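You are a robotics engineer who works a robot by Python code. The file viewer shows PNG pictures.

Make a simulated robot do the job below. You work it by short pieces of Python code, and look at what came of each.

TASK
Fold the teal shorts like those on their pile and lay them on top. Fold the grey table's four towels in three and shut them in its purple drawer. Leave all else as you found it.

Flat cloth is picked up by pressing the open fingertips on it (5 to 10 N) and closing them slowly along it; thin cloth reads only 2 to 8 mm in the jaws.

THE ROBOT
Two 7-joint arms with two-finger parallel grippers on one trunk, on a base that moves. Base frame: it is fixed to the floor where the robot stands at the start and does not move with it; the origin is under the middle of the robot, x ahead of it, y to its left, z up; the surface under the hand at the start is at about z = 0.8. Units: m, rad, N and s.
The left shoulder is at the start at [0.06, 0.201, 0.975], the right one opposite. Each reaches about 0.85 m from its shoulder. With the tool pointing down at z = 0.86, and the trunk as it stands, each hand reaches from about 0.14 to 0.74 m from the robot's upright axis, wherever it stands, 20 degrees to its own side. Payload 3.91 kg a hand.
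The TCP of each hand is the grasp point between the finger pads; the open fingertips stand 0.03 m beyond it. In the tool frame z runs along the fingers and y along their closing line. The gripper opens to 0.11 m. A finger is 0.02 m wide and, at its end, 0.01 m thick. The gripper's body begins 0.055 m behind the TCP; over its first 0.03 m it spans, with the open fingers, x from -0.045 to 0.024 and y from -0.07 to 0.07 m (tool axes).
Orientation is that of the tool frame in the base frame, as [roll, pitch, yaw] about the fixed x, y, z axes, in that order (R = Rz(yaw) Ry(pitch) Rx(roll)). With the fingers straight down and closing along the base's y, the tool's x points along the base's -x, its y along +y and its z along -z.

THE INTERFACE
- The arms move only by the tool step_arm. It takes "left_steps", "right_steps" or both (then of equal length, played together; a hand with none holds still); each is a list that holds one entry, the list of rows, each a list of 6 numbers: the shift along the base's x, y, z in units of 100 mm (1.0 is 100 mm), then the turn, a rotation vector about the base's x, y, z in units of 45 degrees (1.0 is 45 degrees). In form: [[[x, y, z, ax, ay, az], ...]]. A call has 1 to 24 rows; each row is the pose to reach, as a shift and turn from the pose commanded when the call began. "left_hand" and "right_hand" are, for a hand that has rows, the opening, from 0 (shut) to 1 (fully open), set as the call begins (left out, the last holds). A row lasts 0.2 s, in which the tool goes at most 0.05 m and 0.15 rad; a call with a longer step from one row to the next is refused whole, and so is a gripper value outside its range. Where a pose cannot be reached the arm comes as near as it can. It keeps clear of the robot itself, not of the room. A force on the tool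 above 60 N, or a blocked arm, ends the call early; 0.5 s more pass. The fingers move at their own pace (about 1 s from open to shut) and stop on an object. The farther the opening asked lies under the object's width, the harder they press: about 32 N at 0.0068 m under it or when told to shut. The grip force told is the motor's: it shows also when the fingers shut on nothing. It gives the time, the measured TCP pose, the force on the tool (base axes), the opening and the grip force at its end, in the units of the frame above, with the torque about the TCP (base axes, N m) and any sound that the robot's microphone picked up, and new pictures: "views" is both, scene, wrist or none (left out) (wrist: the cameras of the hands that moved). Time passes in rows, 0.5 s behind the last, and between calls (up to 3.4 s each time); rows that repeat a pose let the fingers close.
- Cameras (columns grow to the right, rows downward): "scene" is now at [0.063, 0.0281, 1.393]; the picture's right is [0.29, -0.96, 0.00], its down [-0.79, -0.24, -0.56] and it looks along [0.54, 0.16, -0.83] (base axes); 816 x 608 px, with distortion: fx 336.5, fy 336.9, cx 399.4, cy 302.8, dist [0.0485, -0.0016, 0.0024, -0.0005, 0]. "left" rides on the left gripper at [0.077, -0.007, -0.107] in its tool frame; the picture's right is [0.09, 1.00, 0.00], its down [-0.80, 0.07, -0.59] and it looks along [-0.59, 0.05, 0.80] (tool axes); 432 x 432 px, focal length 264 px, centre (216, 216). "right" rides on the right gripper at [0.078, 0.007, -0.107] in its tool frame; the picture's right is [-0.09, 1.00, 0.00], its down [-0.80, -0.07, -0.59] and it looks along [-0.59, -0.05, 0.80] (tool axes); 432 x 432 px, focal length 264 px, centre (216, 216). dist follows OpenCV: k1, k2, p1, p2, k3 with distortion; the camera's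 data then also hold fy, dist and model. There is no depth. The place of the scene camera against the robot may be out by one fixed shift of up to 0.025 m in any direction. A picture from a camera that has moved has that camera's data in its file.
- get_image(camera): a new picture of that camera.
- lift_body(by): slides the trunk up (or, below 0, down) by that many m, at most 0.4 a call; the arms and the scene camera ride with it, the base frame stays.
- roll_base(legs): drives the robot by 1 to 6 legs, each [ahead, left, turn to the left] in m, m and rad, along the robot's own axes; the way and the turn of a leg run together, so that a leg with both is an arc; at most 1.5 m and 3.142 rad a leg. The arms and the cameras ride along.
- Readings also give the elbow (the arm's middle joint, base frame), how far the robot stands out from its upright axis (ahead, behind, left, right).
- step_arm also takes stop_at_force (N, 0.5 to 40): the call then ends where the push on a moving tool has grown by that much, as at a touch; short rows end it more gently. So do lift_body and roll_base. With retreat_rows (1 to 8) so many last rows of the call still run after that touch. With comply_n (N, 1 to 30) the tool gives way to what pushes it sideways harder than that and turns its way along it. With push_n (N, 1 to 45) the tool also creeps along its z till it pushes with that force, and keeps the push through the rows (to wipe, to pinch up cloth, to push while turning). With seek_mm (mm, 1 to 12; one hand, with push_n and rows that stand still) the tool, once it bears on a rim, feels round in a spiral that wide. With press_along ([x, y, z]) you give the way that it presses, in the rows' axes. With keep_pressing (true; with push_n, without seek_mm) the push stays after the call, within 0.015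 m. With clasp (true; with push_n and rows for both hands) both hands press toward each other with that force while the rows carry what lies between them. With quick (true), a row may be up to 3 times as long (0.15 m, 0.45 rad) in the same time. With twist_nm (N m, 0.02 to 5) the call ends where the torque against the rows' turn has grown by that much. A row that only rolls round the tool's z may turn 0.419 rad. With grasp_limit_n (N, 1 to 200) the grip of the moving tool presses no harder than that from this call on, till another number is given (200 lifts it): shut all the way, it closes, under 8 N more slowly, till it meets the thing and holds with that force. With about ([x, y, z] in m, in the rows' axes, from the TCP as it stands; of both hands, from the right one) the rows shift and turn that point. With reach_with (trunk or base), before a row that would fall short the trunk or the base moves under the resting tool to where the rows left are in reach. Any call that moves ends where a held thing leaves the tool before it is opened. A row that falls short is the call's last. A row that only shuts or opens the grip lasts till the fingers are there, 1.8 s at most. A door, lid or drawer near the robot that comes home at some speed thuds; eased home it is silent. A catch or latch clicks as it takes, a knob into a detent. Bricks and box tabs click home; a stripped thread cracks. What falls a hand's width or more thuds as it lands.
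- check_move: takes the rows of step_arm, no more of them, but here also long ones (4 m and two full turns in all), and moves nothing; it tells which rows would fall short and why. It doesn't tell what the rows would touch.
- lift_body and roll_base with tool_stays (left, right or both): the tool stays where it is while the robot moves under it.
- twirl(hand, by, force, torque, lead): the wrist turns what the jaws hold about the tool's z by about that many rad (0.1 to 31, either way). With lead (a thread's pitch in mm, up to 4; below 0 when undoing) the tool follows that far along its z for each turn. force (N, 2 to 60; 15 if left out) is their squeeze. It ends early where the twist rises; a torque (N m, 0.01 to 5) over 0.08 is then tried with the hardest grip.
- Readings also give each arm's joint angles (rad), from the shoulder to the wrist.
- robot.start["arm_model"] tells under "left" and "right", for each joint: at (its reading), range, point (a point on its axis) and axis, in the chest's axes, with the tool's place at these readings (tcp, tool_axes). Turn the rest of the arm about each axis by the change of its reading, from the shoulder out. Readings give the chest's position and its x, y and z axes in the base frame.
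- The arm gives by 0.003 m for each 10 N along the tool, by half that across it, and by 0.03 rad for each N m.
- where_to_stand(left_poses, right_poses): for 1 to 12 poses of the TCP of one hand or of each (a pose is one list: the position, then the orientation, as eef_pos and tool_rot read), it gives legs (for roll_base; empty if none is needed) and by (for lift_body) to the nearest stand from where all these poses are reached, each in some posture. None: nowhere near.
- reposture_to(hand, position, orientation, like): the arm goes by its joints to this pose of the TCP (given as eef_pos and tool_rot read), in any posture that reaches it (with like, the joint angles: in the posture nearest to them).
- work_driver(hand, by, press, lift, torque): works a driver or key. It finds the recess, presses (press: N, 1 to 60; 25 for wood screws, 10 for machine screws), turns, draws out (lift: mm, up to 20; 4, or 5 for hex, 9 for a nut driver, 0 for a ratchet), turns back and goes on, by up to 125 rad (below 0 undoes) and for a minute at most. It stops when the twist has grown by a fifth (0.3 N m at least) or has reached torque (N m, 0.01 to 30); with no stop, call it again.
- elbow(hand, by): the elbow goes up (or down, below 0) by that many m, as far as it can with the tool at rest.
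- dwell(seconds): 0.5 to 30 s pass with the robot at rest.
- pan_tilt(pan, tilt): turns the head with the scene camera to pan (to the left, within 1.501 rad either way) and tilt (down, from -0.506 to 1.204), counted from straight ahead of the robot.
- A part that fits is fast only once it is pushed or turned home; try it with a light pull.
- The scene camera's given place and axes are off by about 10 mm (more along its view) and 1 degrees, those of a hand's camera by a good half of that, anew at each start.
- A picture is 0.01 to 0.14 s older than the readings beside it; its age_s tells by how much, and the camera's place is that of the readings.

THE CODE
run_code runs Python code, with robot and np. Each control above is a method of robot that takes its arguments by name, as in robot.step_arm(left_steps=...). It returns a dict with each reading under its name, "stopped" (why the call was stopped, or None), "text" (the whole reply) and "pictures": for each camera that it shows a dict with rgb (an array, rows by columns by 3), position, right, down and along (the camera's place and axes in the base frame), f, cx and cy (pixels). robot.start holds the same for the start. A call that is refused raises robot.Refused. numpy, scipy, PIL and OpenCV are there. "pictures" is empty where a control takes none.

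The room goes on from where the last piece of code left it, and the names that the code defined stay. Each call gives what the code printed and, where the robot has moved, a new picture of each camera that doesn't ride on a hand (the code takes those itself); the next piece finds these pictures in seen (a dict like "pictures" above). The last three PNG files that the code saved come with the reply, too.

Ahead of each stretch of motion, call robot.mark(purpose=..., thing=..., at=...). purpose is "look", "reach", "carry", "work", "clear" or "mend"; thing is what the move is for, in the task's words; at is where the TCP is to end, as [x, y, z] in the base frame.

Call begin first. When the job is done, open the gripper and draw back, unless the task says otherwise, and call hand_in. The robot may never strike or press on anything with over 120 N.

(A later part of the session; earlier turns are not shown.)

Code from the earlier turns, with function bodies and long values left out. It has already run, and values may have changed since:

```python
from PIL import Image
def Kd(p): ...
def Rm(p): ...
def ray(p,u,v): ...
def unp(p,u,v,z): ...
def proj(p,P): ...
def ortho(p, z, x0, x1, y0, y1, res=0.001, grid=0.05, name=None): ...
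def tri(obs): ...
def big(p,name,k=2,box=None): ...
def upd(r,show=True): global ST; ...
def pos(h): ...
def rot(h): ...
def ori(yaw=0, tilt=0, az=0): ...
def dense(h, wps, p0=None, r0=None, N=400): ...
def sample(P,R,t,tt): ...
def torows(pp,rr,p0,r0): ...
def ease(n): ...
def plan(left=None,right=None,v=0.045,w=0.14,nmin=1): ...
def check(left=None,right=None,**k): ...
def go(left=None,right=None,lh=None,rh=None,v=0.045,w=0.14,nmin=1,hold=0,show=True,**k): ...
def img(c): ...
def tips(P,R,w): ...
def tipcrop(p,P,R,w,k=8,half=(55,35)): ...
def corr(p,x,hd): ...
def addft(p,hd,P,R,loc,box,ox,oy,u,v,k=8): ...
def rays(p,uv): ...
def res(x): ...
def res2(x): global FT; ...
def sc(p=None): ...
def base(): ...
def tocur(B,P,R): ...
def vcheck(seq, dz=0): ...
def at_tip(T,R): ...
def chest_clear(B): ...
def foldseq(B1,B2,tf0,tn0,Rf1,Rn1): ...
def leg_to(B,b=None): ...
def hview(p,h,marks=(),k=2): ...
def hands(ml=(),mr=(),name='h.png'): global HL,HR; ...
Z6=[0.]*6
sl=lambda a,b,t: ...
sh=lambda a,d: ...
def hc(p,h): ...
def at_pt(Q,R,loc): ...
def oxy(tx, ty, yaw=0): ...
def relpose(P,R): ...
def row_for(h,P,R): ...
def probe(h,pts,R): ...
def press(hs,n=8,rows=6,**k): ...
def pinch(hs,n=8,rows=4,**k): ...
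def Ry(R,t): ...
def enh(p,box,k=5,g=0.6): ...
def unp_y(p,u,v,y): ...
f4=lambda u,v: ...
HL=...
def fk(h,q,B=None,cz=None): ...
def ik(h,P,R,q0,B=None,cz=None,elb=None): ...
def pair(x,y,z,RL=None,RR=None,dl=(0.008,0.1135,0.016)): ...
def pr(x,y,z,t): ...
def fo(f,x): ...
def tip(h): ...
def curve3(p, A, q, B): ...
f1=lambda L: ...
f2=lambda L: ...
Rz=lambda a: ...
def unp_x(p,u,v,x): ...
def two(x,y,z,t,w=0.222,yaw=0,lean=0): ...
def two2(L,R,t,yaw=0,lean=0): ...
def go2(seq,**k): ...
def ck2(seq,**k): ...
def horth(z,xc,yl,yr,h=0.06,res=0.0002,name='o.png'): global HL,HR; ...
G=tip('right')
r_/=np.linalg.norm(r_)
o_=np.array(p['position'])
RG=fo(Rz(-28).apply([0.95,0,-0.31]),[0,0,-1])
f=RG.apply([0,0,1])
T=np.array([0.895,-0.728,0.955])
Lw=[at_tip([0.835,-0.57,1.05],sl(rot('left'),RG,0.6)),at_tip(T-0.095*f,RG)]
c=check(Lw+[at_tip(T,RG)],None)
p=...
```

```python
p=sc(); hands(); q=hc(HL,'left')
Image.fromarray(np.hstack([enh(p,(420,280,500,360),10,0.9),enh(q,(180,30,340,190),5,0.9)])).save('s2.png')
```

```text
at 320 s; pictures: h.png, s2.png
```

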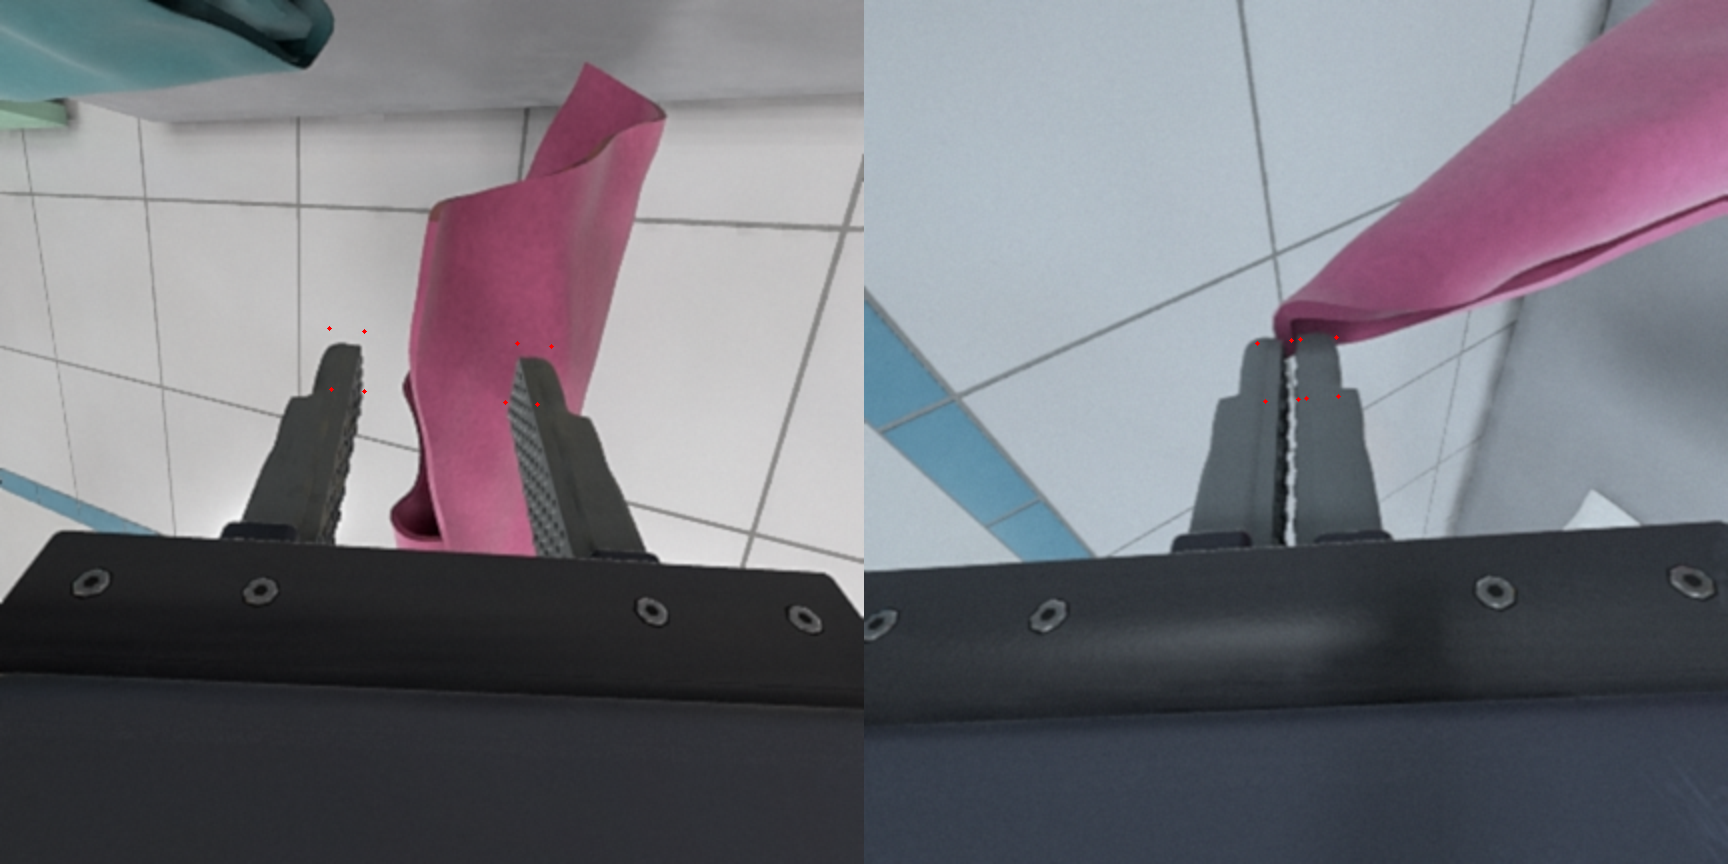

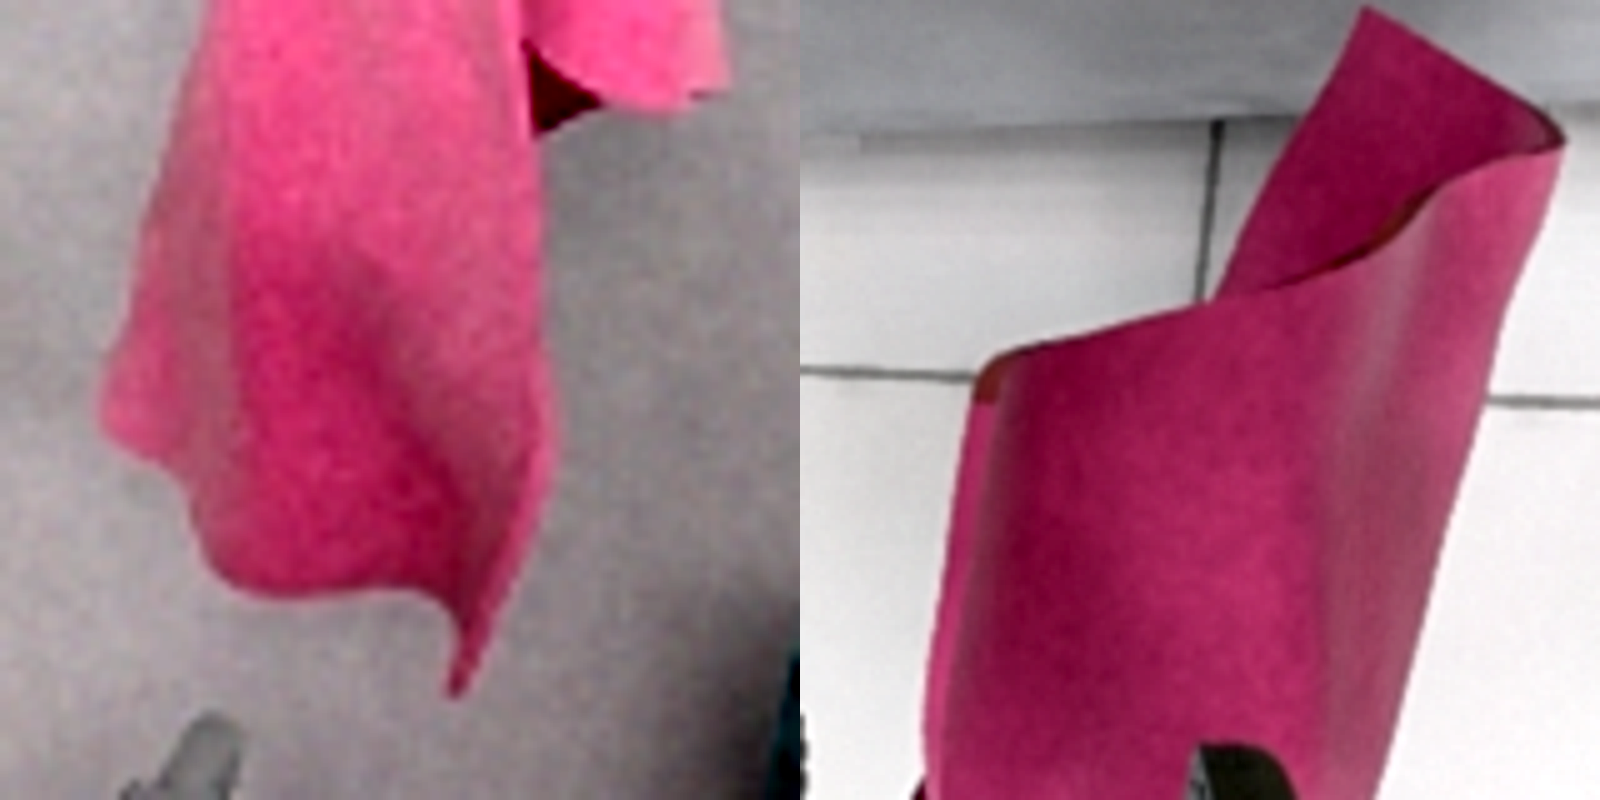

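```python
f1=lambda L:[(420+u/10-.5,280+v/10-.5) for u,v in L]
f2=lambda L:[(180+(u-800)/5-.5,30+v/5-.5) for u,v in L]
print(tri([(p,)+f1([(455,695)])[0],(q,)+f2([(985,402)])[0]]))
print('short'); E1=curve3(p,f1([(458,640),(440,595),(360,590),(280,598),(210,560)]),q,f2([(985,402),(990,370),(1020,352),(1200,305),(1330,268),(1400,222),(1470,170),(1565,145)]))
print('long'); E2=curve3(p,f1([(490,625),(525,540),(545,450),(535,350),(530,200)]),q,f2([(985,402),(965,500),(945,620),(935,740),(950,850),(975,1000),(1005,1200)]))
print(tip('right'),tip('left'))
```

```text
(array([ 0.87597787, -0.72321189,  0.93590602]), [array([-0.1, -0. ]), array([-0.1, -0. ])])
short
(465.3, 343.5) [ 0.897 -0.728  0.926] 0.0
(463.5, 339.0) [ 0.913 -0.727  0.922] 0.1
(455.5, 338.5) [ 0.918 -0.71   0.916] 0.2
(447.5, 339.3) [ 0.92  -0.692  0.912] 0.1
(440.5, 335.5) [ 0.939 -0.678  0.9  ] 0.1
long
(468.5, 342.0) [ 0.886 -0.731  0.948] 0.3
(472.0, 333.5) [ 0.921 -0.746  0.932] 0.0
(474.0, 324.5) [ 0.894 -0.736  0.999] 0.0
(473.0, 314.5) [ 0.896 -0.73   1.029] 0.0
(472.5, 299.5) [ 0.903 -0.724  1.066] 0.0
[ 0.96873824 -0.70086766  1.35583051] [ 0.81469495 -0.68600742  0.98454097]
at 320 s; pictures: none, as the robot has not moved
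```

```python
RG=fo([0.9,-0.26,-0.35],[-0.33,0.15,-0.91]); f=RG.apply([0,0,1]); T=np.array([0.9015,-0.732,0.945])
Lw=[at_tip(T-0.05*f,RG),at_tip(T,RG)]
c=check(Lw,None)
if 'every row' in c['text']:
    r=go(Lw,None,v=0.025,lh=0.27)
    p=sc(); hands(); Image.fromarray(np.hstack([enh(p,(420,290,500,370),10,0.9),enh(HL,(140,100,300,260),5,0.9)])).save('s2.png')
```

```text
n 3 every row is in reach
t 321.9 stopped None base [0.3842, -0.5827, -0.012] chest z 1.1254
  left [0.8751, -0.7245, 0.955] [3.002, 1.206, 2.714] F [0.3, 0.3, -2.1] w 0.0294 g 0.0 el [0.777, -0.399, 1.153]
  right [0.9442, -0.7086, 1.3711] [-2.114, 0.133, -1.354] F [-0.3, 0.2, -1.4] w 0.0026 g 26.6 el [0.467, -0.702, 1.451]
  ! left joints allow a turn about the tool's z of: [2.967, -4.887]
at 323 s; pictures: scene, h.png, s2.png
```

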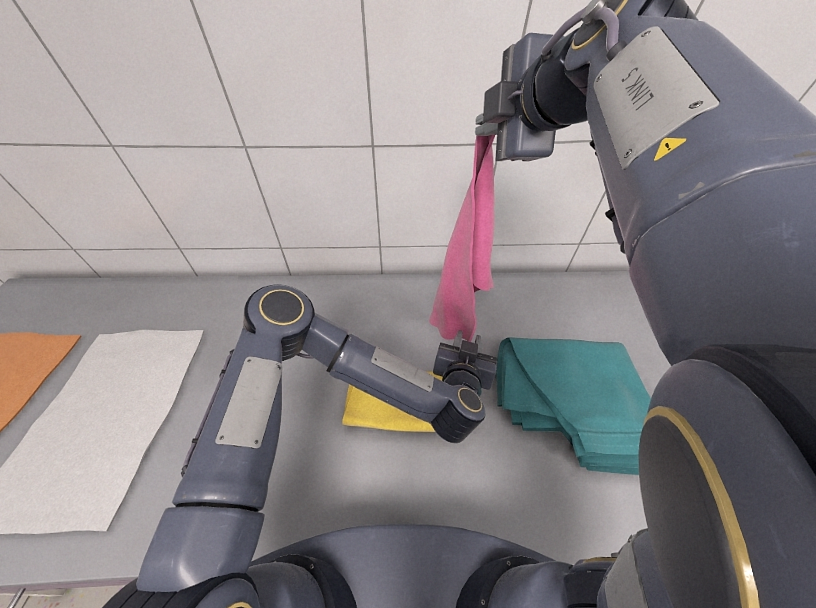

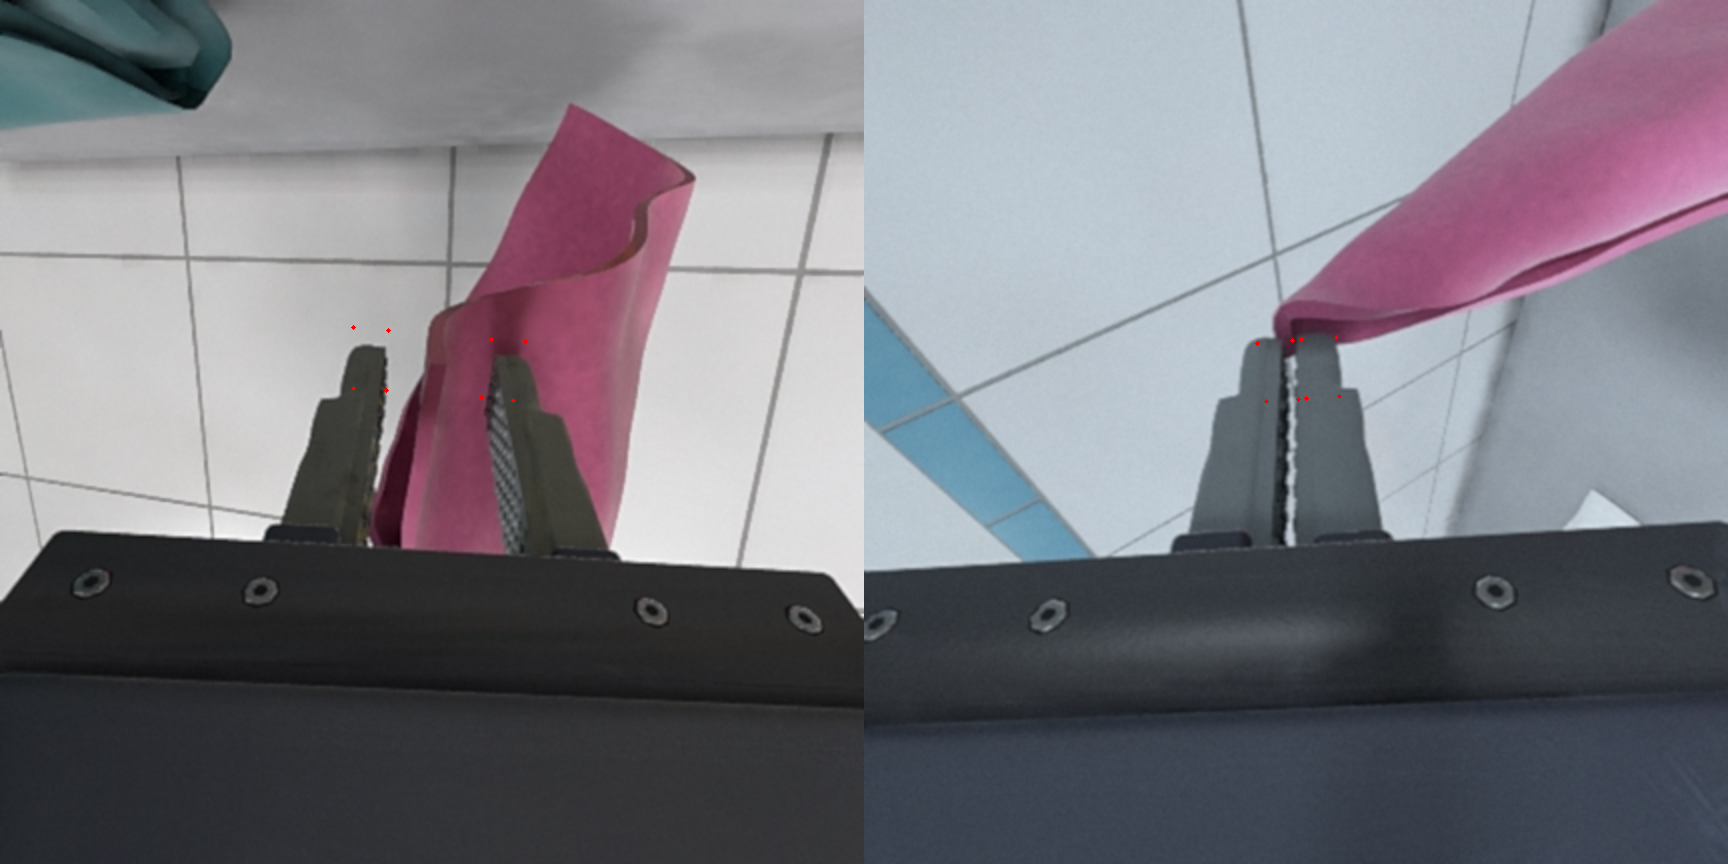

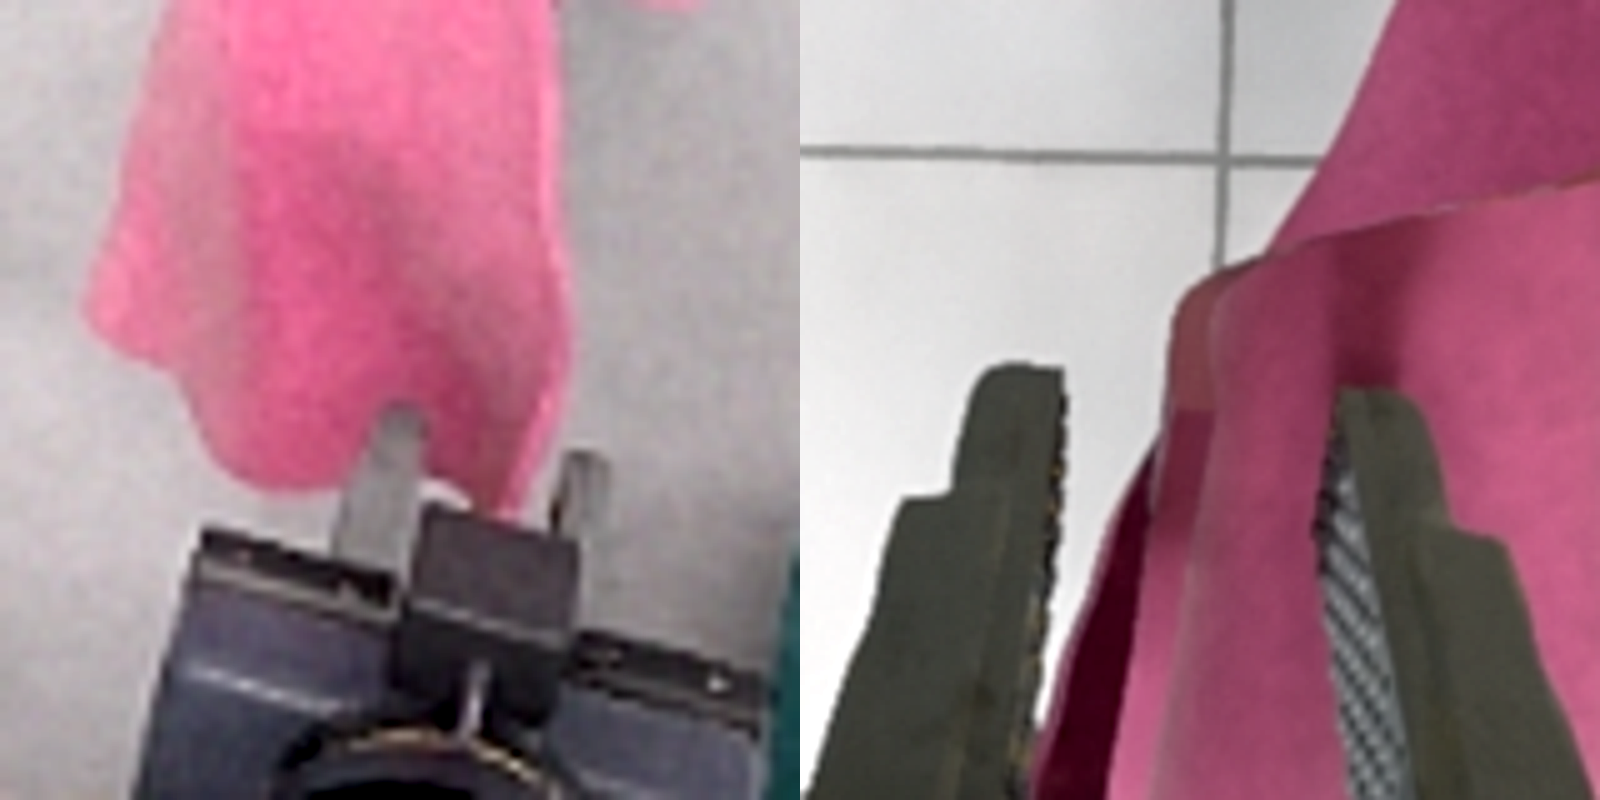

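```python
r=upd(robot.step_arm(left_steps=[[Z6]],left_hand=0))
def two3(x,y,z,t,w,yaw,ll,lr):
    d=Rz(yaw).apply([0,w/2,0]); c=np.array([x,y,z])
    return at_tip(c+d,Rz(yaw)*Ry(oxy(0,-ll,-90),t)),at_tip(c-d,Rz(yaw)*Ry(oxy(0,lr,90),t))
import io,contextlib
def vq(seq):
    with contextlib.redirect_stdout(io.StringIO()): c=vcheck(seq)
    return c['text'] if c else 'refused'
b0=tuple(base()); Wp=0.412
for nm,B,yaw in [('B',(0.30,-0.55,0.7),90),('B',(0.34,-0.55,0.7),90),('B',(0.34,-0.62,0.9),90),('B',(0.36,-0.58,0.5),90),('A',(0.33,-0.05,-0.6),-90),('A',(0.32,-0.2,-0.2),-90)]:
    h=np.degrees(B[2]); s=np.sign(yaw)
    ll,lr=(0,-12) if s>0 else(-15,10)
    seq=[(b0,)+two3(0.90,-0.62,1.15,55,Wp,0,0,25),(B,)+two3(0.82,-0.26+s*0.10,1.13,45,Wp,(yaw+h)/2,0,10),(B,)+two3(0.82,-0.26+s*0.135,1.06,40,Wp,yaw,ll,lr),(B,)+two3(0.82,-0.26,0.92,35,Wp,yaw,ll,lr),(B,)+two3(0.82,-0.26-s*0.115,0.82,25,Wp,yaw,ll,lr),(B,)+two3(0.82,-0.26-s*0.16,0.83,25,Wp,yaw,ll,lr)]
    print(nm,B,vq(seq)[:330])
```

```text
t 323.4 stopped None base [0.3842, -0.5827, -0.012] chest z 1.1254
  left [0.8747, -0.725, 0.9557] [3.004, 1.206, 2.714] F [0.3, 0.2, -1.7] w 0.0029 g 31.5 el [0.777, -0.399, 1.153]
  right [0.9443, -0.7088, 1.3711] [-2.114, 0.133, -1.354] F [-0.1, 0.2, -1.3] w 0.0026 g 26.1 el [0.468, -0.702, 1.451]
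  ! left joints allow a turn about the tool's z of: [2.967, -4.887]
B (0.3, -0.55, 0.7) left hand would fall short: row 5 (row 5: the arm would meet the other arm; short by 0.008 m and 0.017 rad; another posture of the arm reaches the last pose; with reach_with the robot looks for a place from which the rows are in reach)
B (0.34, -0.55, 0.7) left hand would fall short: row 6 (row 6: the arm would meet the other arm; short by 0.03 m and 0.0 rad; the last pose is in reach with the trunk moved by -0.05 m; with reach_with the robot looks for a place from which the rows are in reach)
B (0.34, -0.62, 0.9) every row is in reach
B (0.36, -0.58, 0.5) left hand would fall short: row 6 (row 6: the arm would meet the robot's body; short by 0.02 m and 0.0 rad; the last pose is in reach with the trunk moved by -0.05 m; with reach_with the robot looks for a place from which the rows are in reach)
right hand would fall short: row 3 (row 3: joint 4 at its end (1 is at the shoulder);
A (0.33, -0.05, -0.6) right hand would fall short: row 3, 4, 5, 6 (row 3: the arm would meet the robot's body; short by 0.012 m and 0.07 rad; the last pose is in reach with the trunk moved by -0.35 m; with reach_with the robot looks for a place from which the rows are in reach)
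A (0.32, -0.2, -0.2) right hand would fall short: row 2, 3, 4, 5, 6 (row 2: the arm would meet the robot's body; short by 0.047 m and 0.332 rad; the last pose is in reach with the trunk moved by -0.4 m; with reach_with the robot looks for a place from which the rows are in reach)
at 324 s; pictures: scene
```

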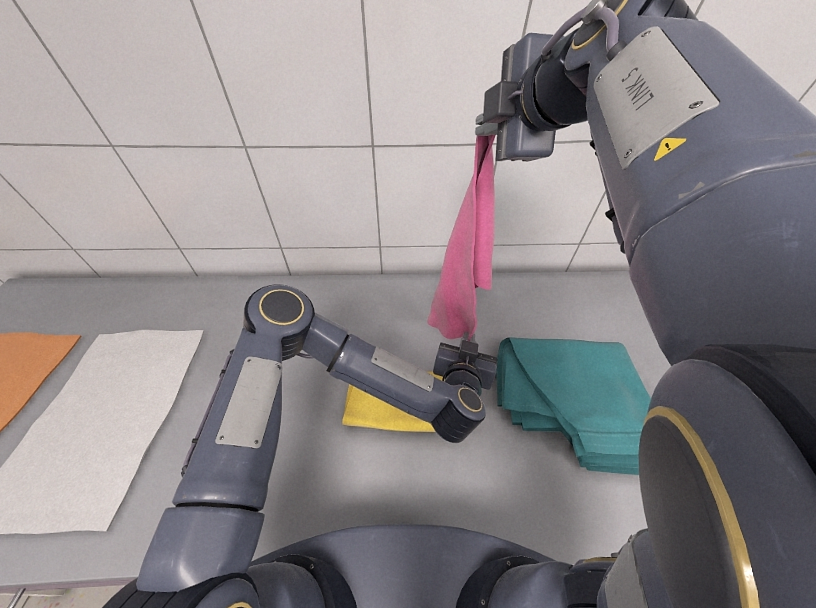

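```python
E=two3(0.90,-0.57,1.19,55,Wp,0,0,25)
G0=tip('right'); RL_,RR_=rot('left'),rot('right')
Gs=[G0+[0,-0.005,0],np.array([0.955,-0.725,1.35]),np.array([0.93,-0.755,1.29])]
Ds=[np.array([-0.13,0.36,-0.92]),np.array([-0.08,0.75,-0.66]),np.array([-0.03,0.96,-0.28])]
Lw=[at_tip(g+0.405*d/np.linalg.norm(d),sl(RL_,E[0][1],s)) for g,d,s in zip(Gs,Ds,(0.25,0.55,0.82))]+[E[0]]
Rw=[at_tip(g,sl(RR_,E[1][1],s)) for g,s in zip(Gs,(0.2,0.5,0.8))]+[E[1]]
c=check(Lw,Rw)
if 'every row' in c['text']:
    robot.mark(purpose='work',thing='pink towel',at=[float(x) for x in Lw[-1][0]])
    r=go(Lw,Rw)
    p=sc(); hands()
```

```text
n 16 every row is in reach
t 329.1 stopped None base [0.3842, -0.5827, -0.012] chest z 1.1248
  left [0.876, -0.3639, 1.2068] [2.187, 0.004, 1.569] F [0.1, -2.4, -1.9] w 0.0029 g 31.7 el [0.426, -0.35, 1.461]
  right [0.8772, -0.7876, 1.2057] [-2.133, 0.244, -1.204] F [0.0, 2.4, -0.9] w 0.0026 g 27.0 el [0.445, -0.868, 1.453]
  ! left joints allow a turn about the tool's z of: [2.269, -5.76]
  ! right joints allow a turn about the tool's z of: [2.793, -3.316]
at 330 s; pictures: scene, h.png
```

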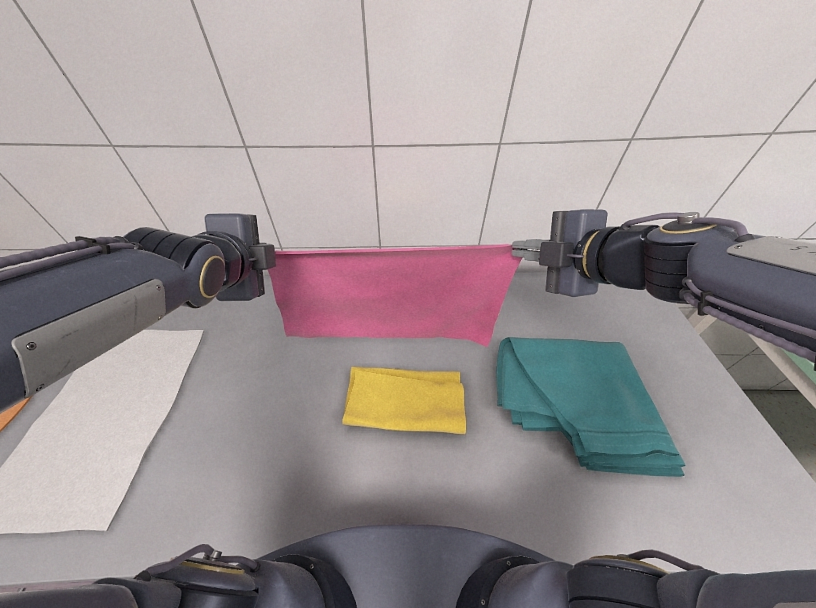

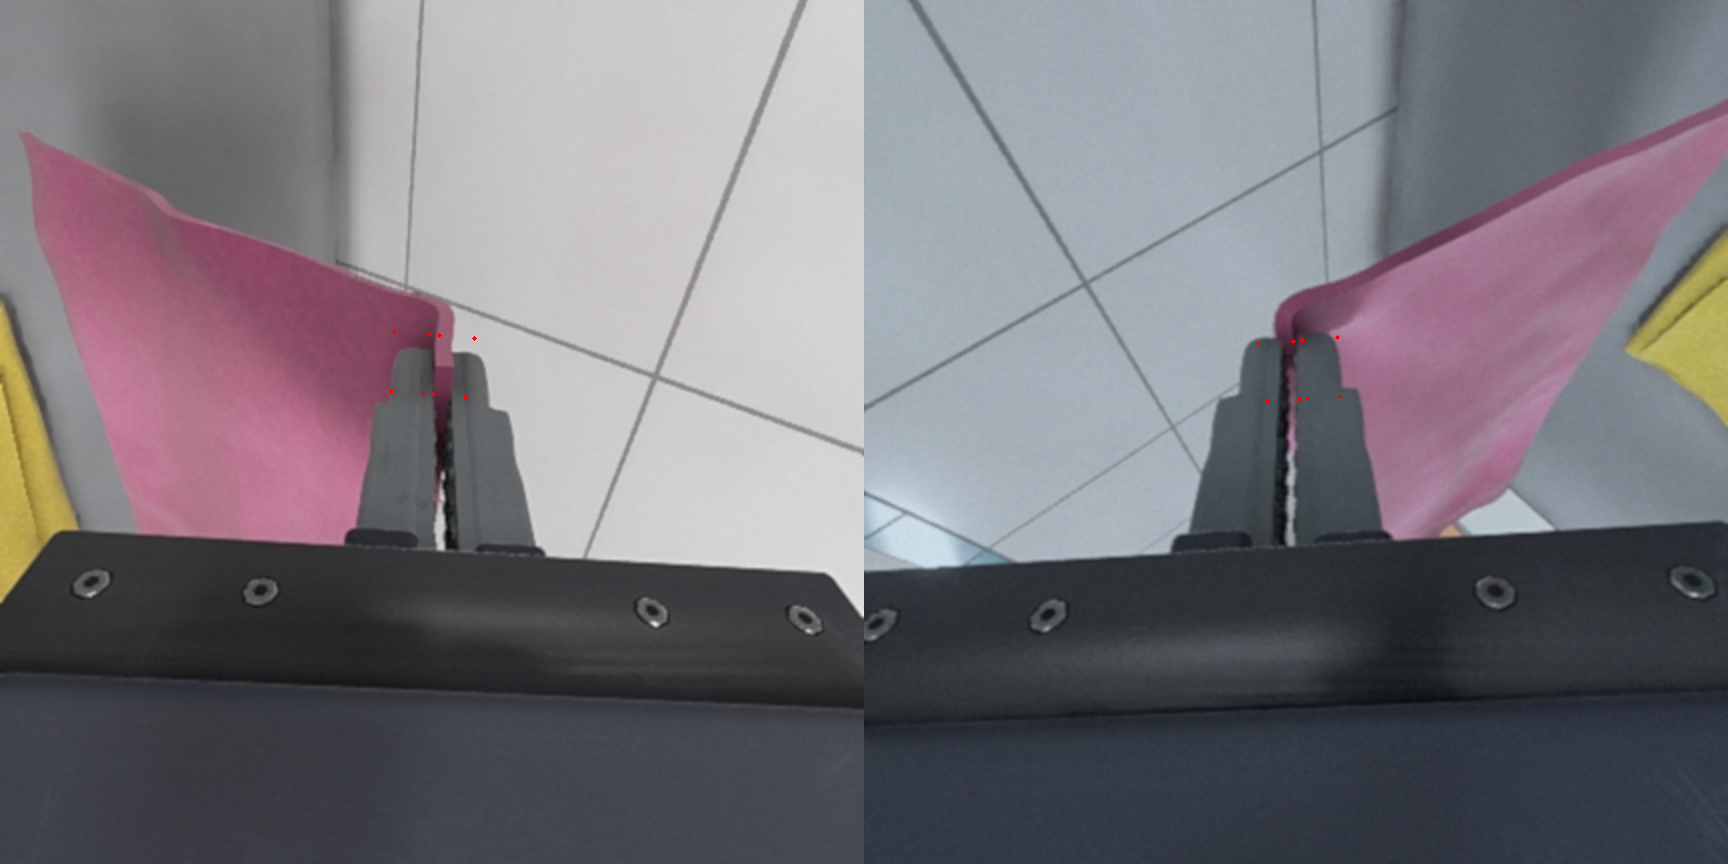

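```python
print(unp_x(p,287,336,0.905).round(3),unp_x(p,488,343,0.905).round(3))
Wp=0.402; B3=(0.34,-0.62,0.9)
robot.mark(purpose='carry',thing='pink towel',at=[0.80,-0.33,1.2])
r=upd(robot.roll_base(legs=[leg_to(B3)]))
print(tip('left'),tip('right'))
seq=[two3(0.81,-0.16,1.14,48,Wp,72,0,8),two3(0.815,-0.118,1.075,42,Wp,90,0,-10),two3(0.815,-0.16,1.02,40,Wp,90,0,-10),two3(0.815,-0.26,0.925,35,Wp,90,0,-10),two3(0.815,-0.345,0.85,29,Wp,90,0,-10),two3(0.815,-0.375,0.82,27,Wp,90,0,-10)]
ok=ck2(seq+[two3(0.815,-0.42,0.83,27,Wp,90,0,-10)],v=0.032)
```

```text
[ 0.905 -0.332  0.95 ] [ 0.905 -0.782  0.915]
t 333.7 stopped None base [0.3323, -0.6227, 0.889] chest z 1.1248
  left [0.4718, -0.0958, 1.207] [2.187, 0.0, 2.468] F [1.7, -0.5, -1.6] w 0.0029 g 32.0 el [0.181, -0.439, 1.461]
  right [0.8053, -0.3585, 1.2059] [-2.133, 0.246, -0.304] F [-1.2, 0.9, -1.1] w 0.0026 g 27.0 el [0.599, -0.746, 1.453]
[ 0.48707204 -0.07666495  1.18966176] [ 0.80918217 -0.33311566  1.19038988]
n 31 every row is in reach
at 334 s; pictures: scene
```

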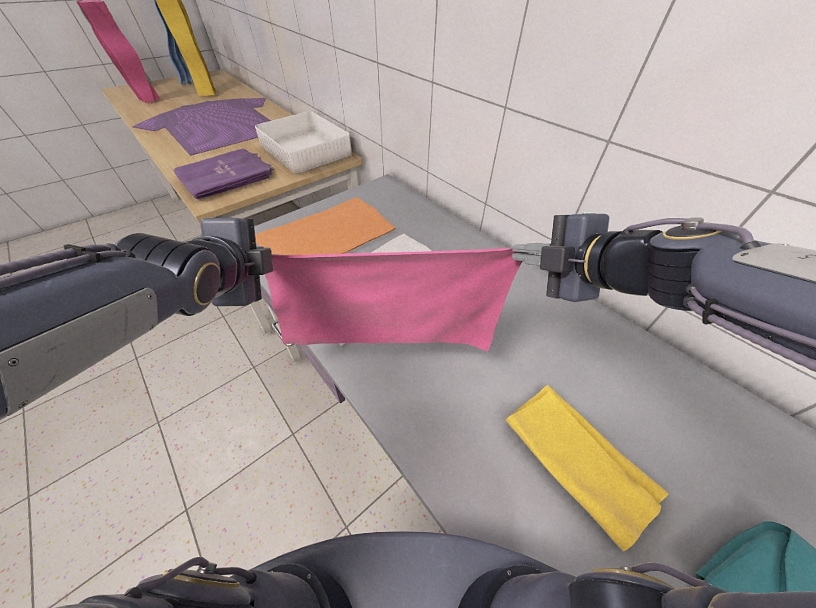

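```python
def sh(s,dl=(0,0,0),dr=(0,0,0)): return (s[0][0]+np.array(dl),s[0][1]),(s[1][0]+np.array(dr),s[1][1])
seq=[two3(0.775,-0.16,1.15,48,Wp,74,0,8),sh(two3(0.815,-0.122,1.075,42,Wp,90,0,-10),dr=(0,0,0.012)),sh(two3(0.815,-0.165,1.02,40,Wp,90,0,-10),dr=(0,0,0.012)),sh(two3(0.815,-0.265,0.925,35,Wp,90,0,-10),dr=(0,-0.005,0.008)),sh(two3(0.815,-0.348,0.85,29,Wp,90,0,-10),dr=(0,-0.01,0.003)),sh(two3(0.815,-0.378,0.82,27,Wp,90,0,-10),dr=(0,-0.012,0))]
robot.mark(purpose='work',thing='pink towel',at=[float(x) for x in seq[-1][1][0]])
if ck2(seq,v=0.032):
    r=go2(seq,v=0.032)
    p=sc(); hands(); o=ortho(p,0.803,0.5,1.1,-0.55,0.05,0.0007,0.05,'o.png')
```

```text
n 29 every row is in reach
t 343.0 stopped None base [0.3323, -0.6227, 0.888] chest z 1.1252
  left [0.613, -0.3919, 0.8467] [2.669, 0.0, 3.14] F [0.0, 0.2, -0.4] w 0.0029 g 31.7 el [0.463, -0.64, 1.258]
  right [1.0103, -0.4032, 0.846] [-2.663, -0.15, -0.08] F [-0.4, -0.1, -0.1] w 0.0026 g 26.4 el [0.761, -0.494, 1.256]
  ! left joints allow a turn about the tool's z of: [4.014, -0.175]
  ! right joints allow a turn about the tool's z of: [3.491, -3.142]
at 343 s; pictures: scene, h.png, o.png
```

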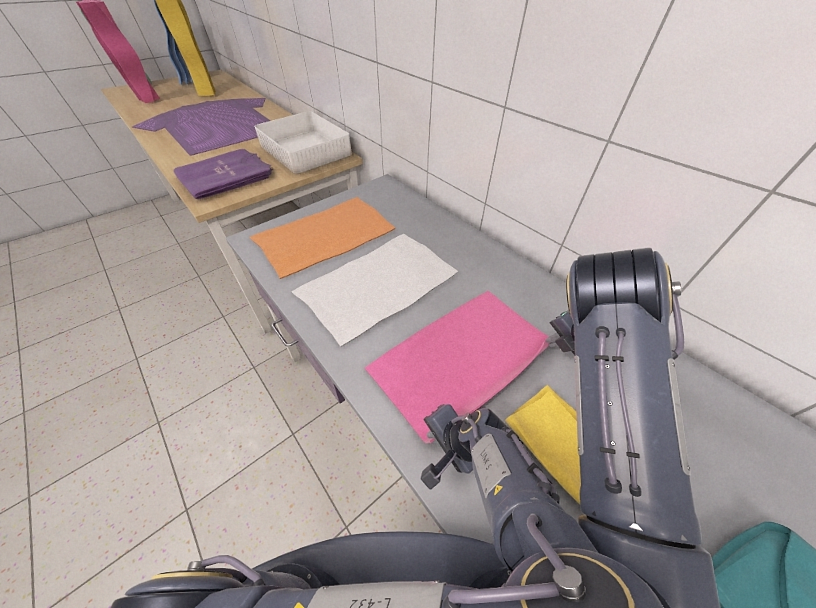

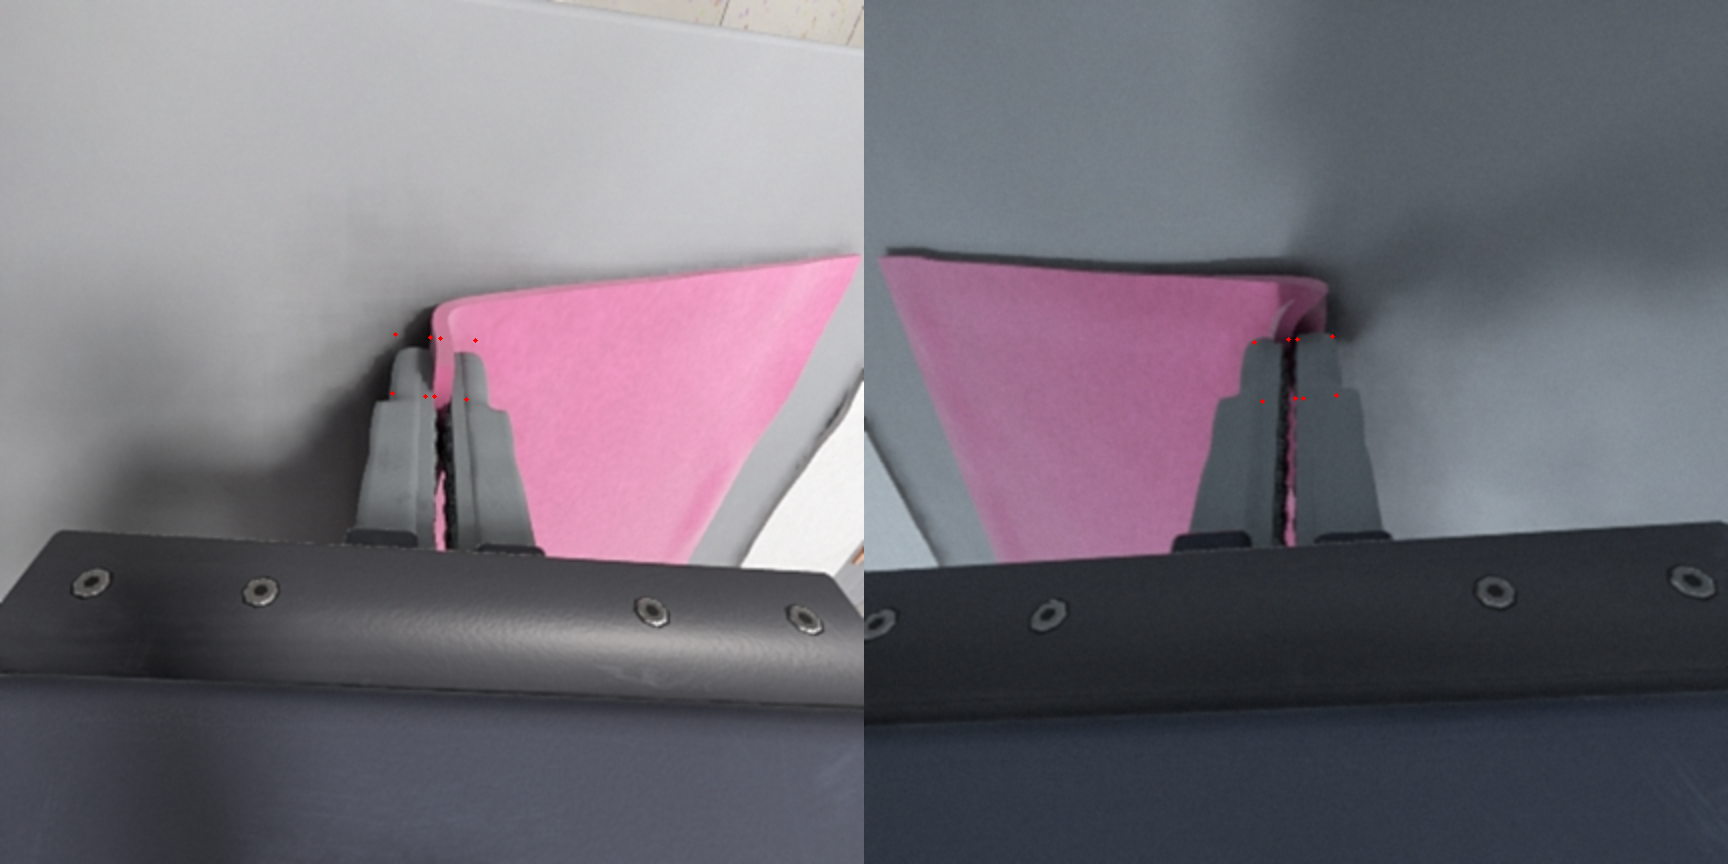

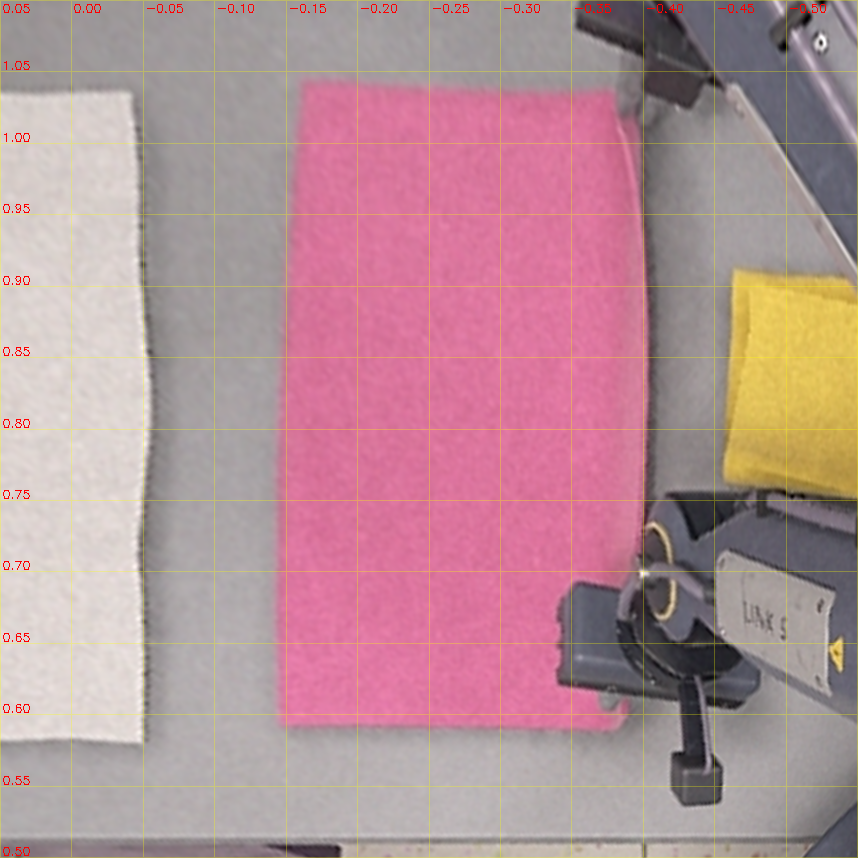

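```python
robot.mark(purpose='clear',thing='pink towel',at=[1.0,-0.44,0.92])
r=upd(robot.step_arm(left_steps=[[Z6]],right_steps=[[Z6]],left_hand=0.18,right_hand=0.18),False)
seq=[sh(two3(0.815,-0.405,0.819,27,Wp,90,0,-10),dr=(0,-0.015,0)),sh(two3(0.815,-0.422,0.835,25,Wp,90,0,-10),dr=(0,-0.015,0)),sh(two3(0.81,-0.415,0.885,22,0.39,88,0,-8),dr=(0,-0.015,0))]
if ck2(seq,v=0.025):
    r=go2(seq,v=0.025)
    p=sc(); hands(); PKF=p; o=ortho(p,0.803,0.5,1.1,-0.55,0.05,0.0007,0.05,'o.png')
```

```text
n 6 every row is in reach
t 345.7 stopped None base [0.3323, -0.6227, 0.888] chest z 1.1253
  left [0.6151, -0.4196, 0.9128] [2.758, 0.0, 3.103] F [-0.1, 0.3, 0.1] w 0.0198 g 0.2 el [0.429, -0.617, 1.328]
  right [1.0003, -0.448, 0.9127] [-2.751, -0.134, -0.089] F [-0.5, 0.3, -0.2] w 0.0195 g 0.1 el [0.733, -0.504, 1.309]
  ! left joints allow a turn about the tool's z of: [3.84, -0.524]
  ! right joints allow a turn about the tool's z of: [3.316, -3.142]
at 346 s; pictures: scene, h.png, o.png
```

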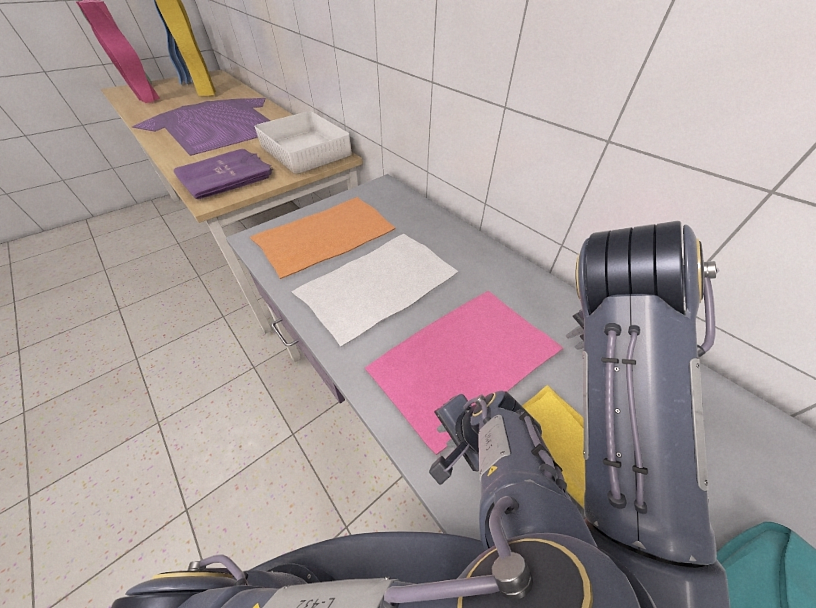

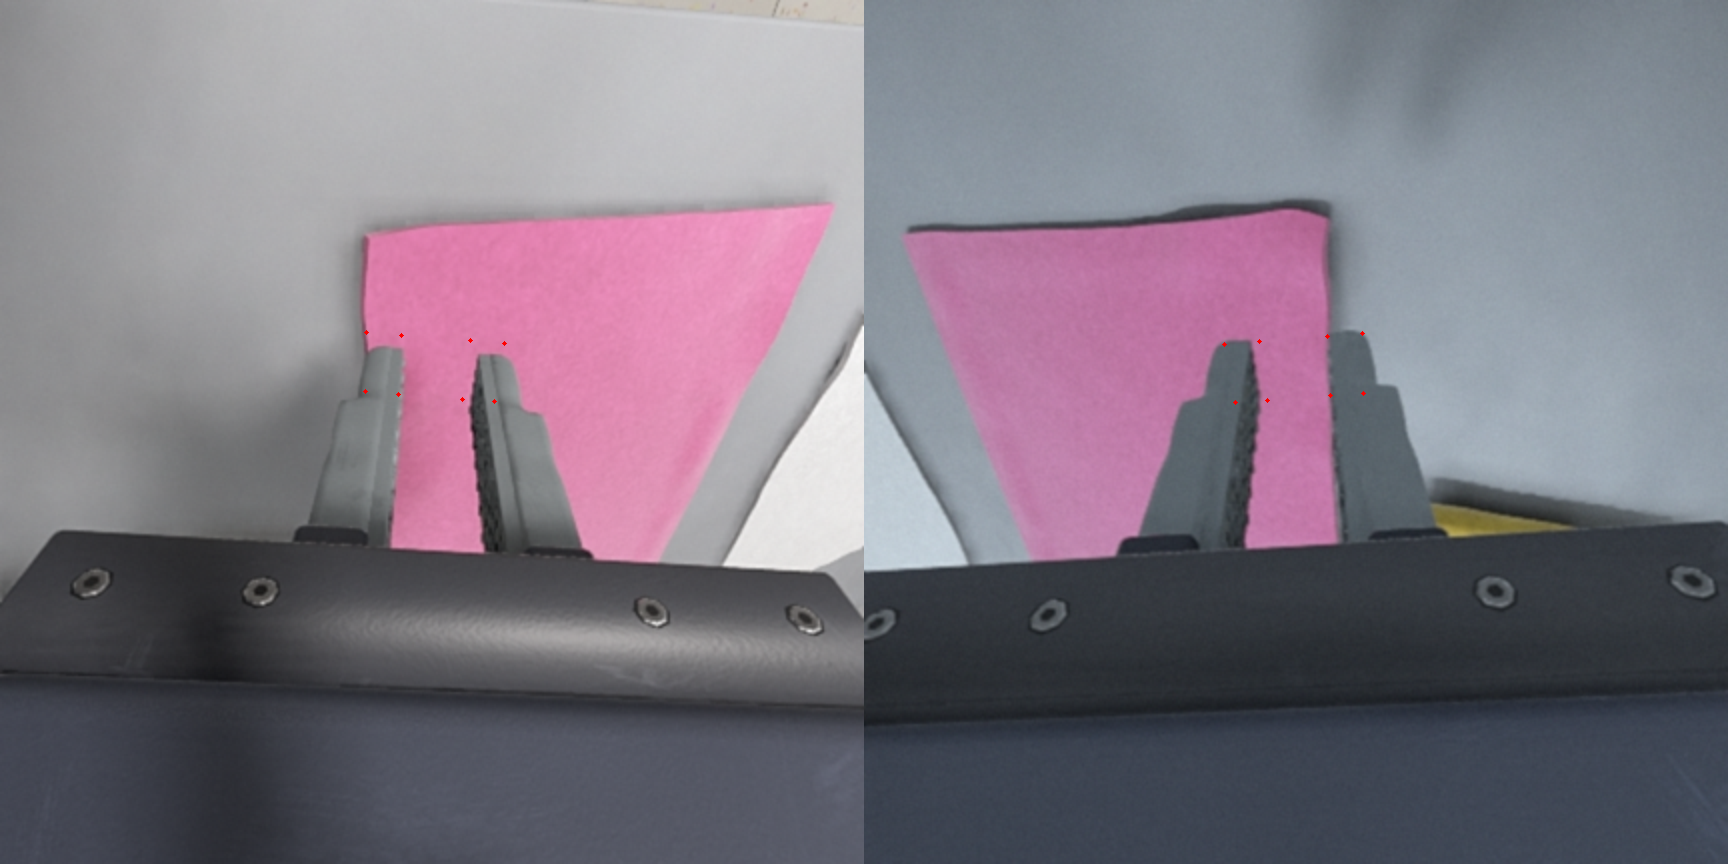

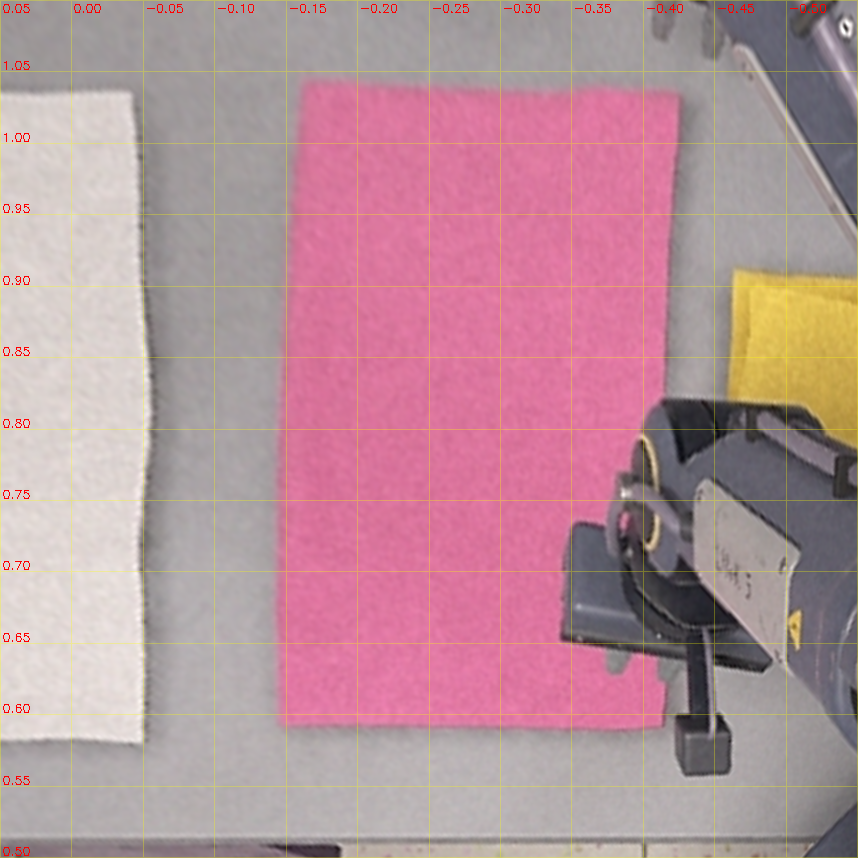

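```python
def foldseq(xn,xf,yc):
    return [two(xf-0.0135,yc,0.83,0),two(xf-0.0135,yc,0.803,0),two(xn+0.312,yc,0.925,25),two(xn+0.206,yc,0.822,45),two(xn+0.15,yc,0.835,38),two(xn+0.026,yc,0.83,0),two(xn+0.026,yc,0.803,0),two(xn+0.147,yc,0.92,-10),two(xn+0.25,yc,0.83,-35),two(xn+0.30,yc,0.84,-33)]
b=base(); hd=np.degrees(b[2]); cw=np.r_[b[:2],0]+Rz(hd).apply([0.665,0,0])
S0=two(cw[0],cw[1],0.90,3,0.222,hd)
Sm=two3(0.785,-0.27,0.92,14,0.31,72,0,0)
for xr in(0.35,0.36):
    print(xr,vq([(tuple(b),)+Sm,(tuple(b),)+S0]+[((xr,-0.288,0),)+s for s in foldseq(0.591,1.04,-0.288)])[:600])
```

```text
0.35 left hand would fall short: row 6 (row 6: the arm would meet the other arm; short by 0.011 m and 0.017 rad; another posture of the arm reaches the last pose; with reach_with the robot looks for a place from which the rows are in reach)
0.36 left hand would fall short: row 6 (row 6: the arm would meet the other arm; short by 0.011 m and 0.017 rad; another posture of the arm reaches the last pose; with reach_with the robot looks for a place from which the rows are in reach)
at 346 s; pictures: scene
```

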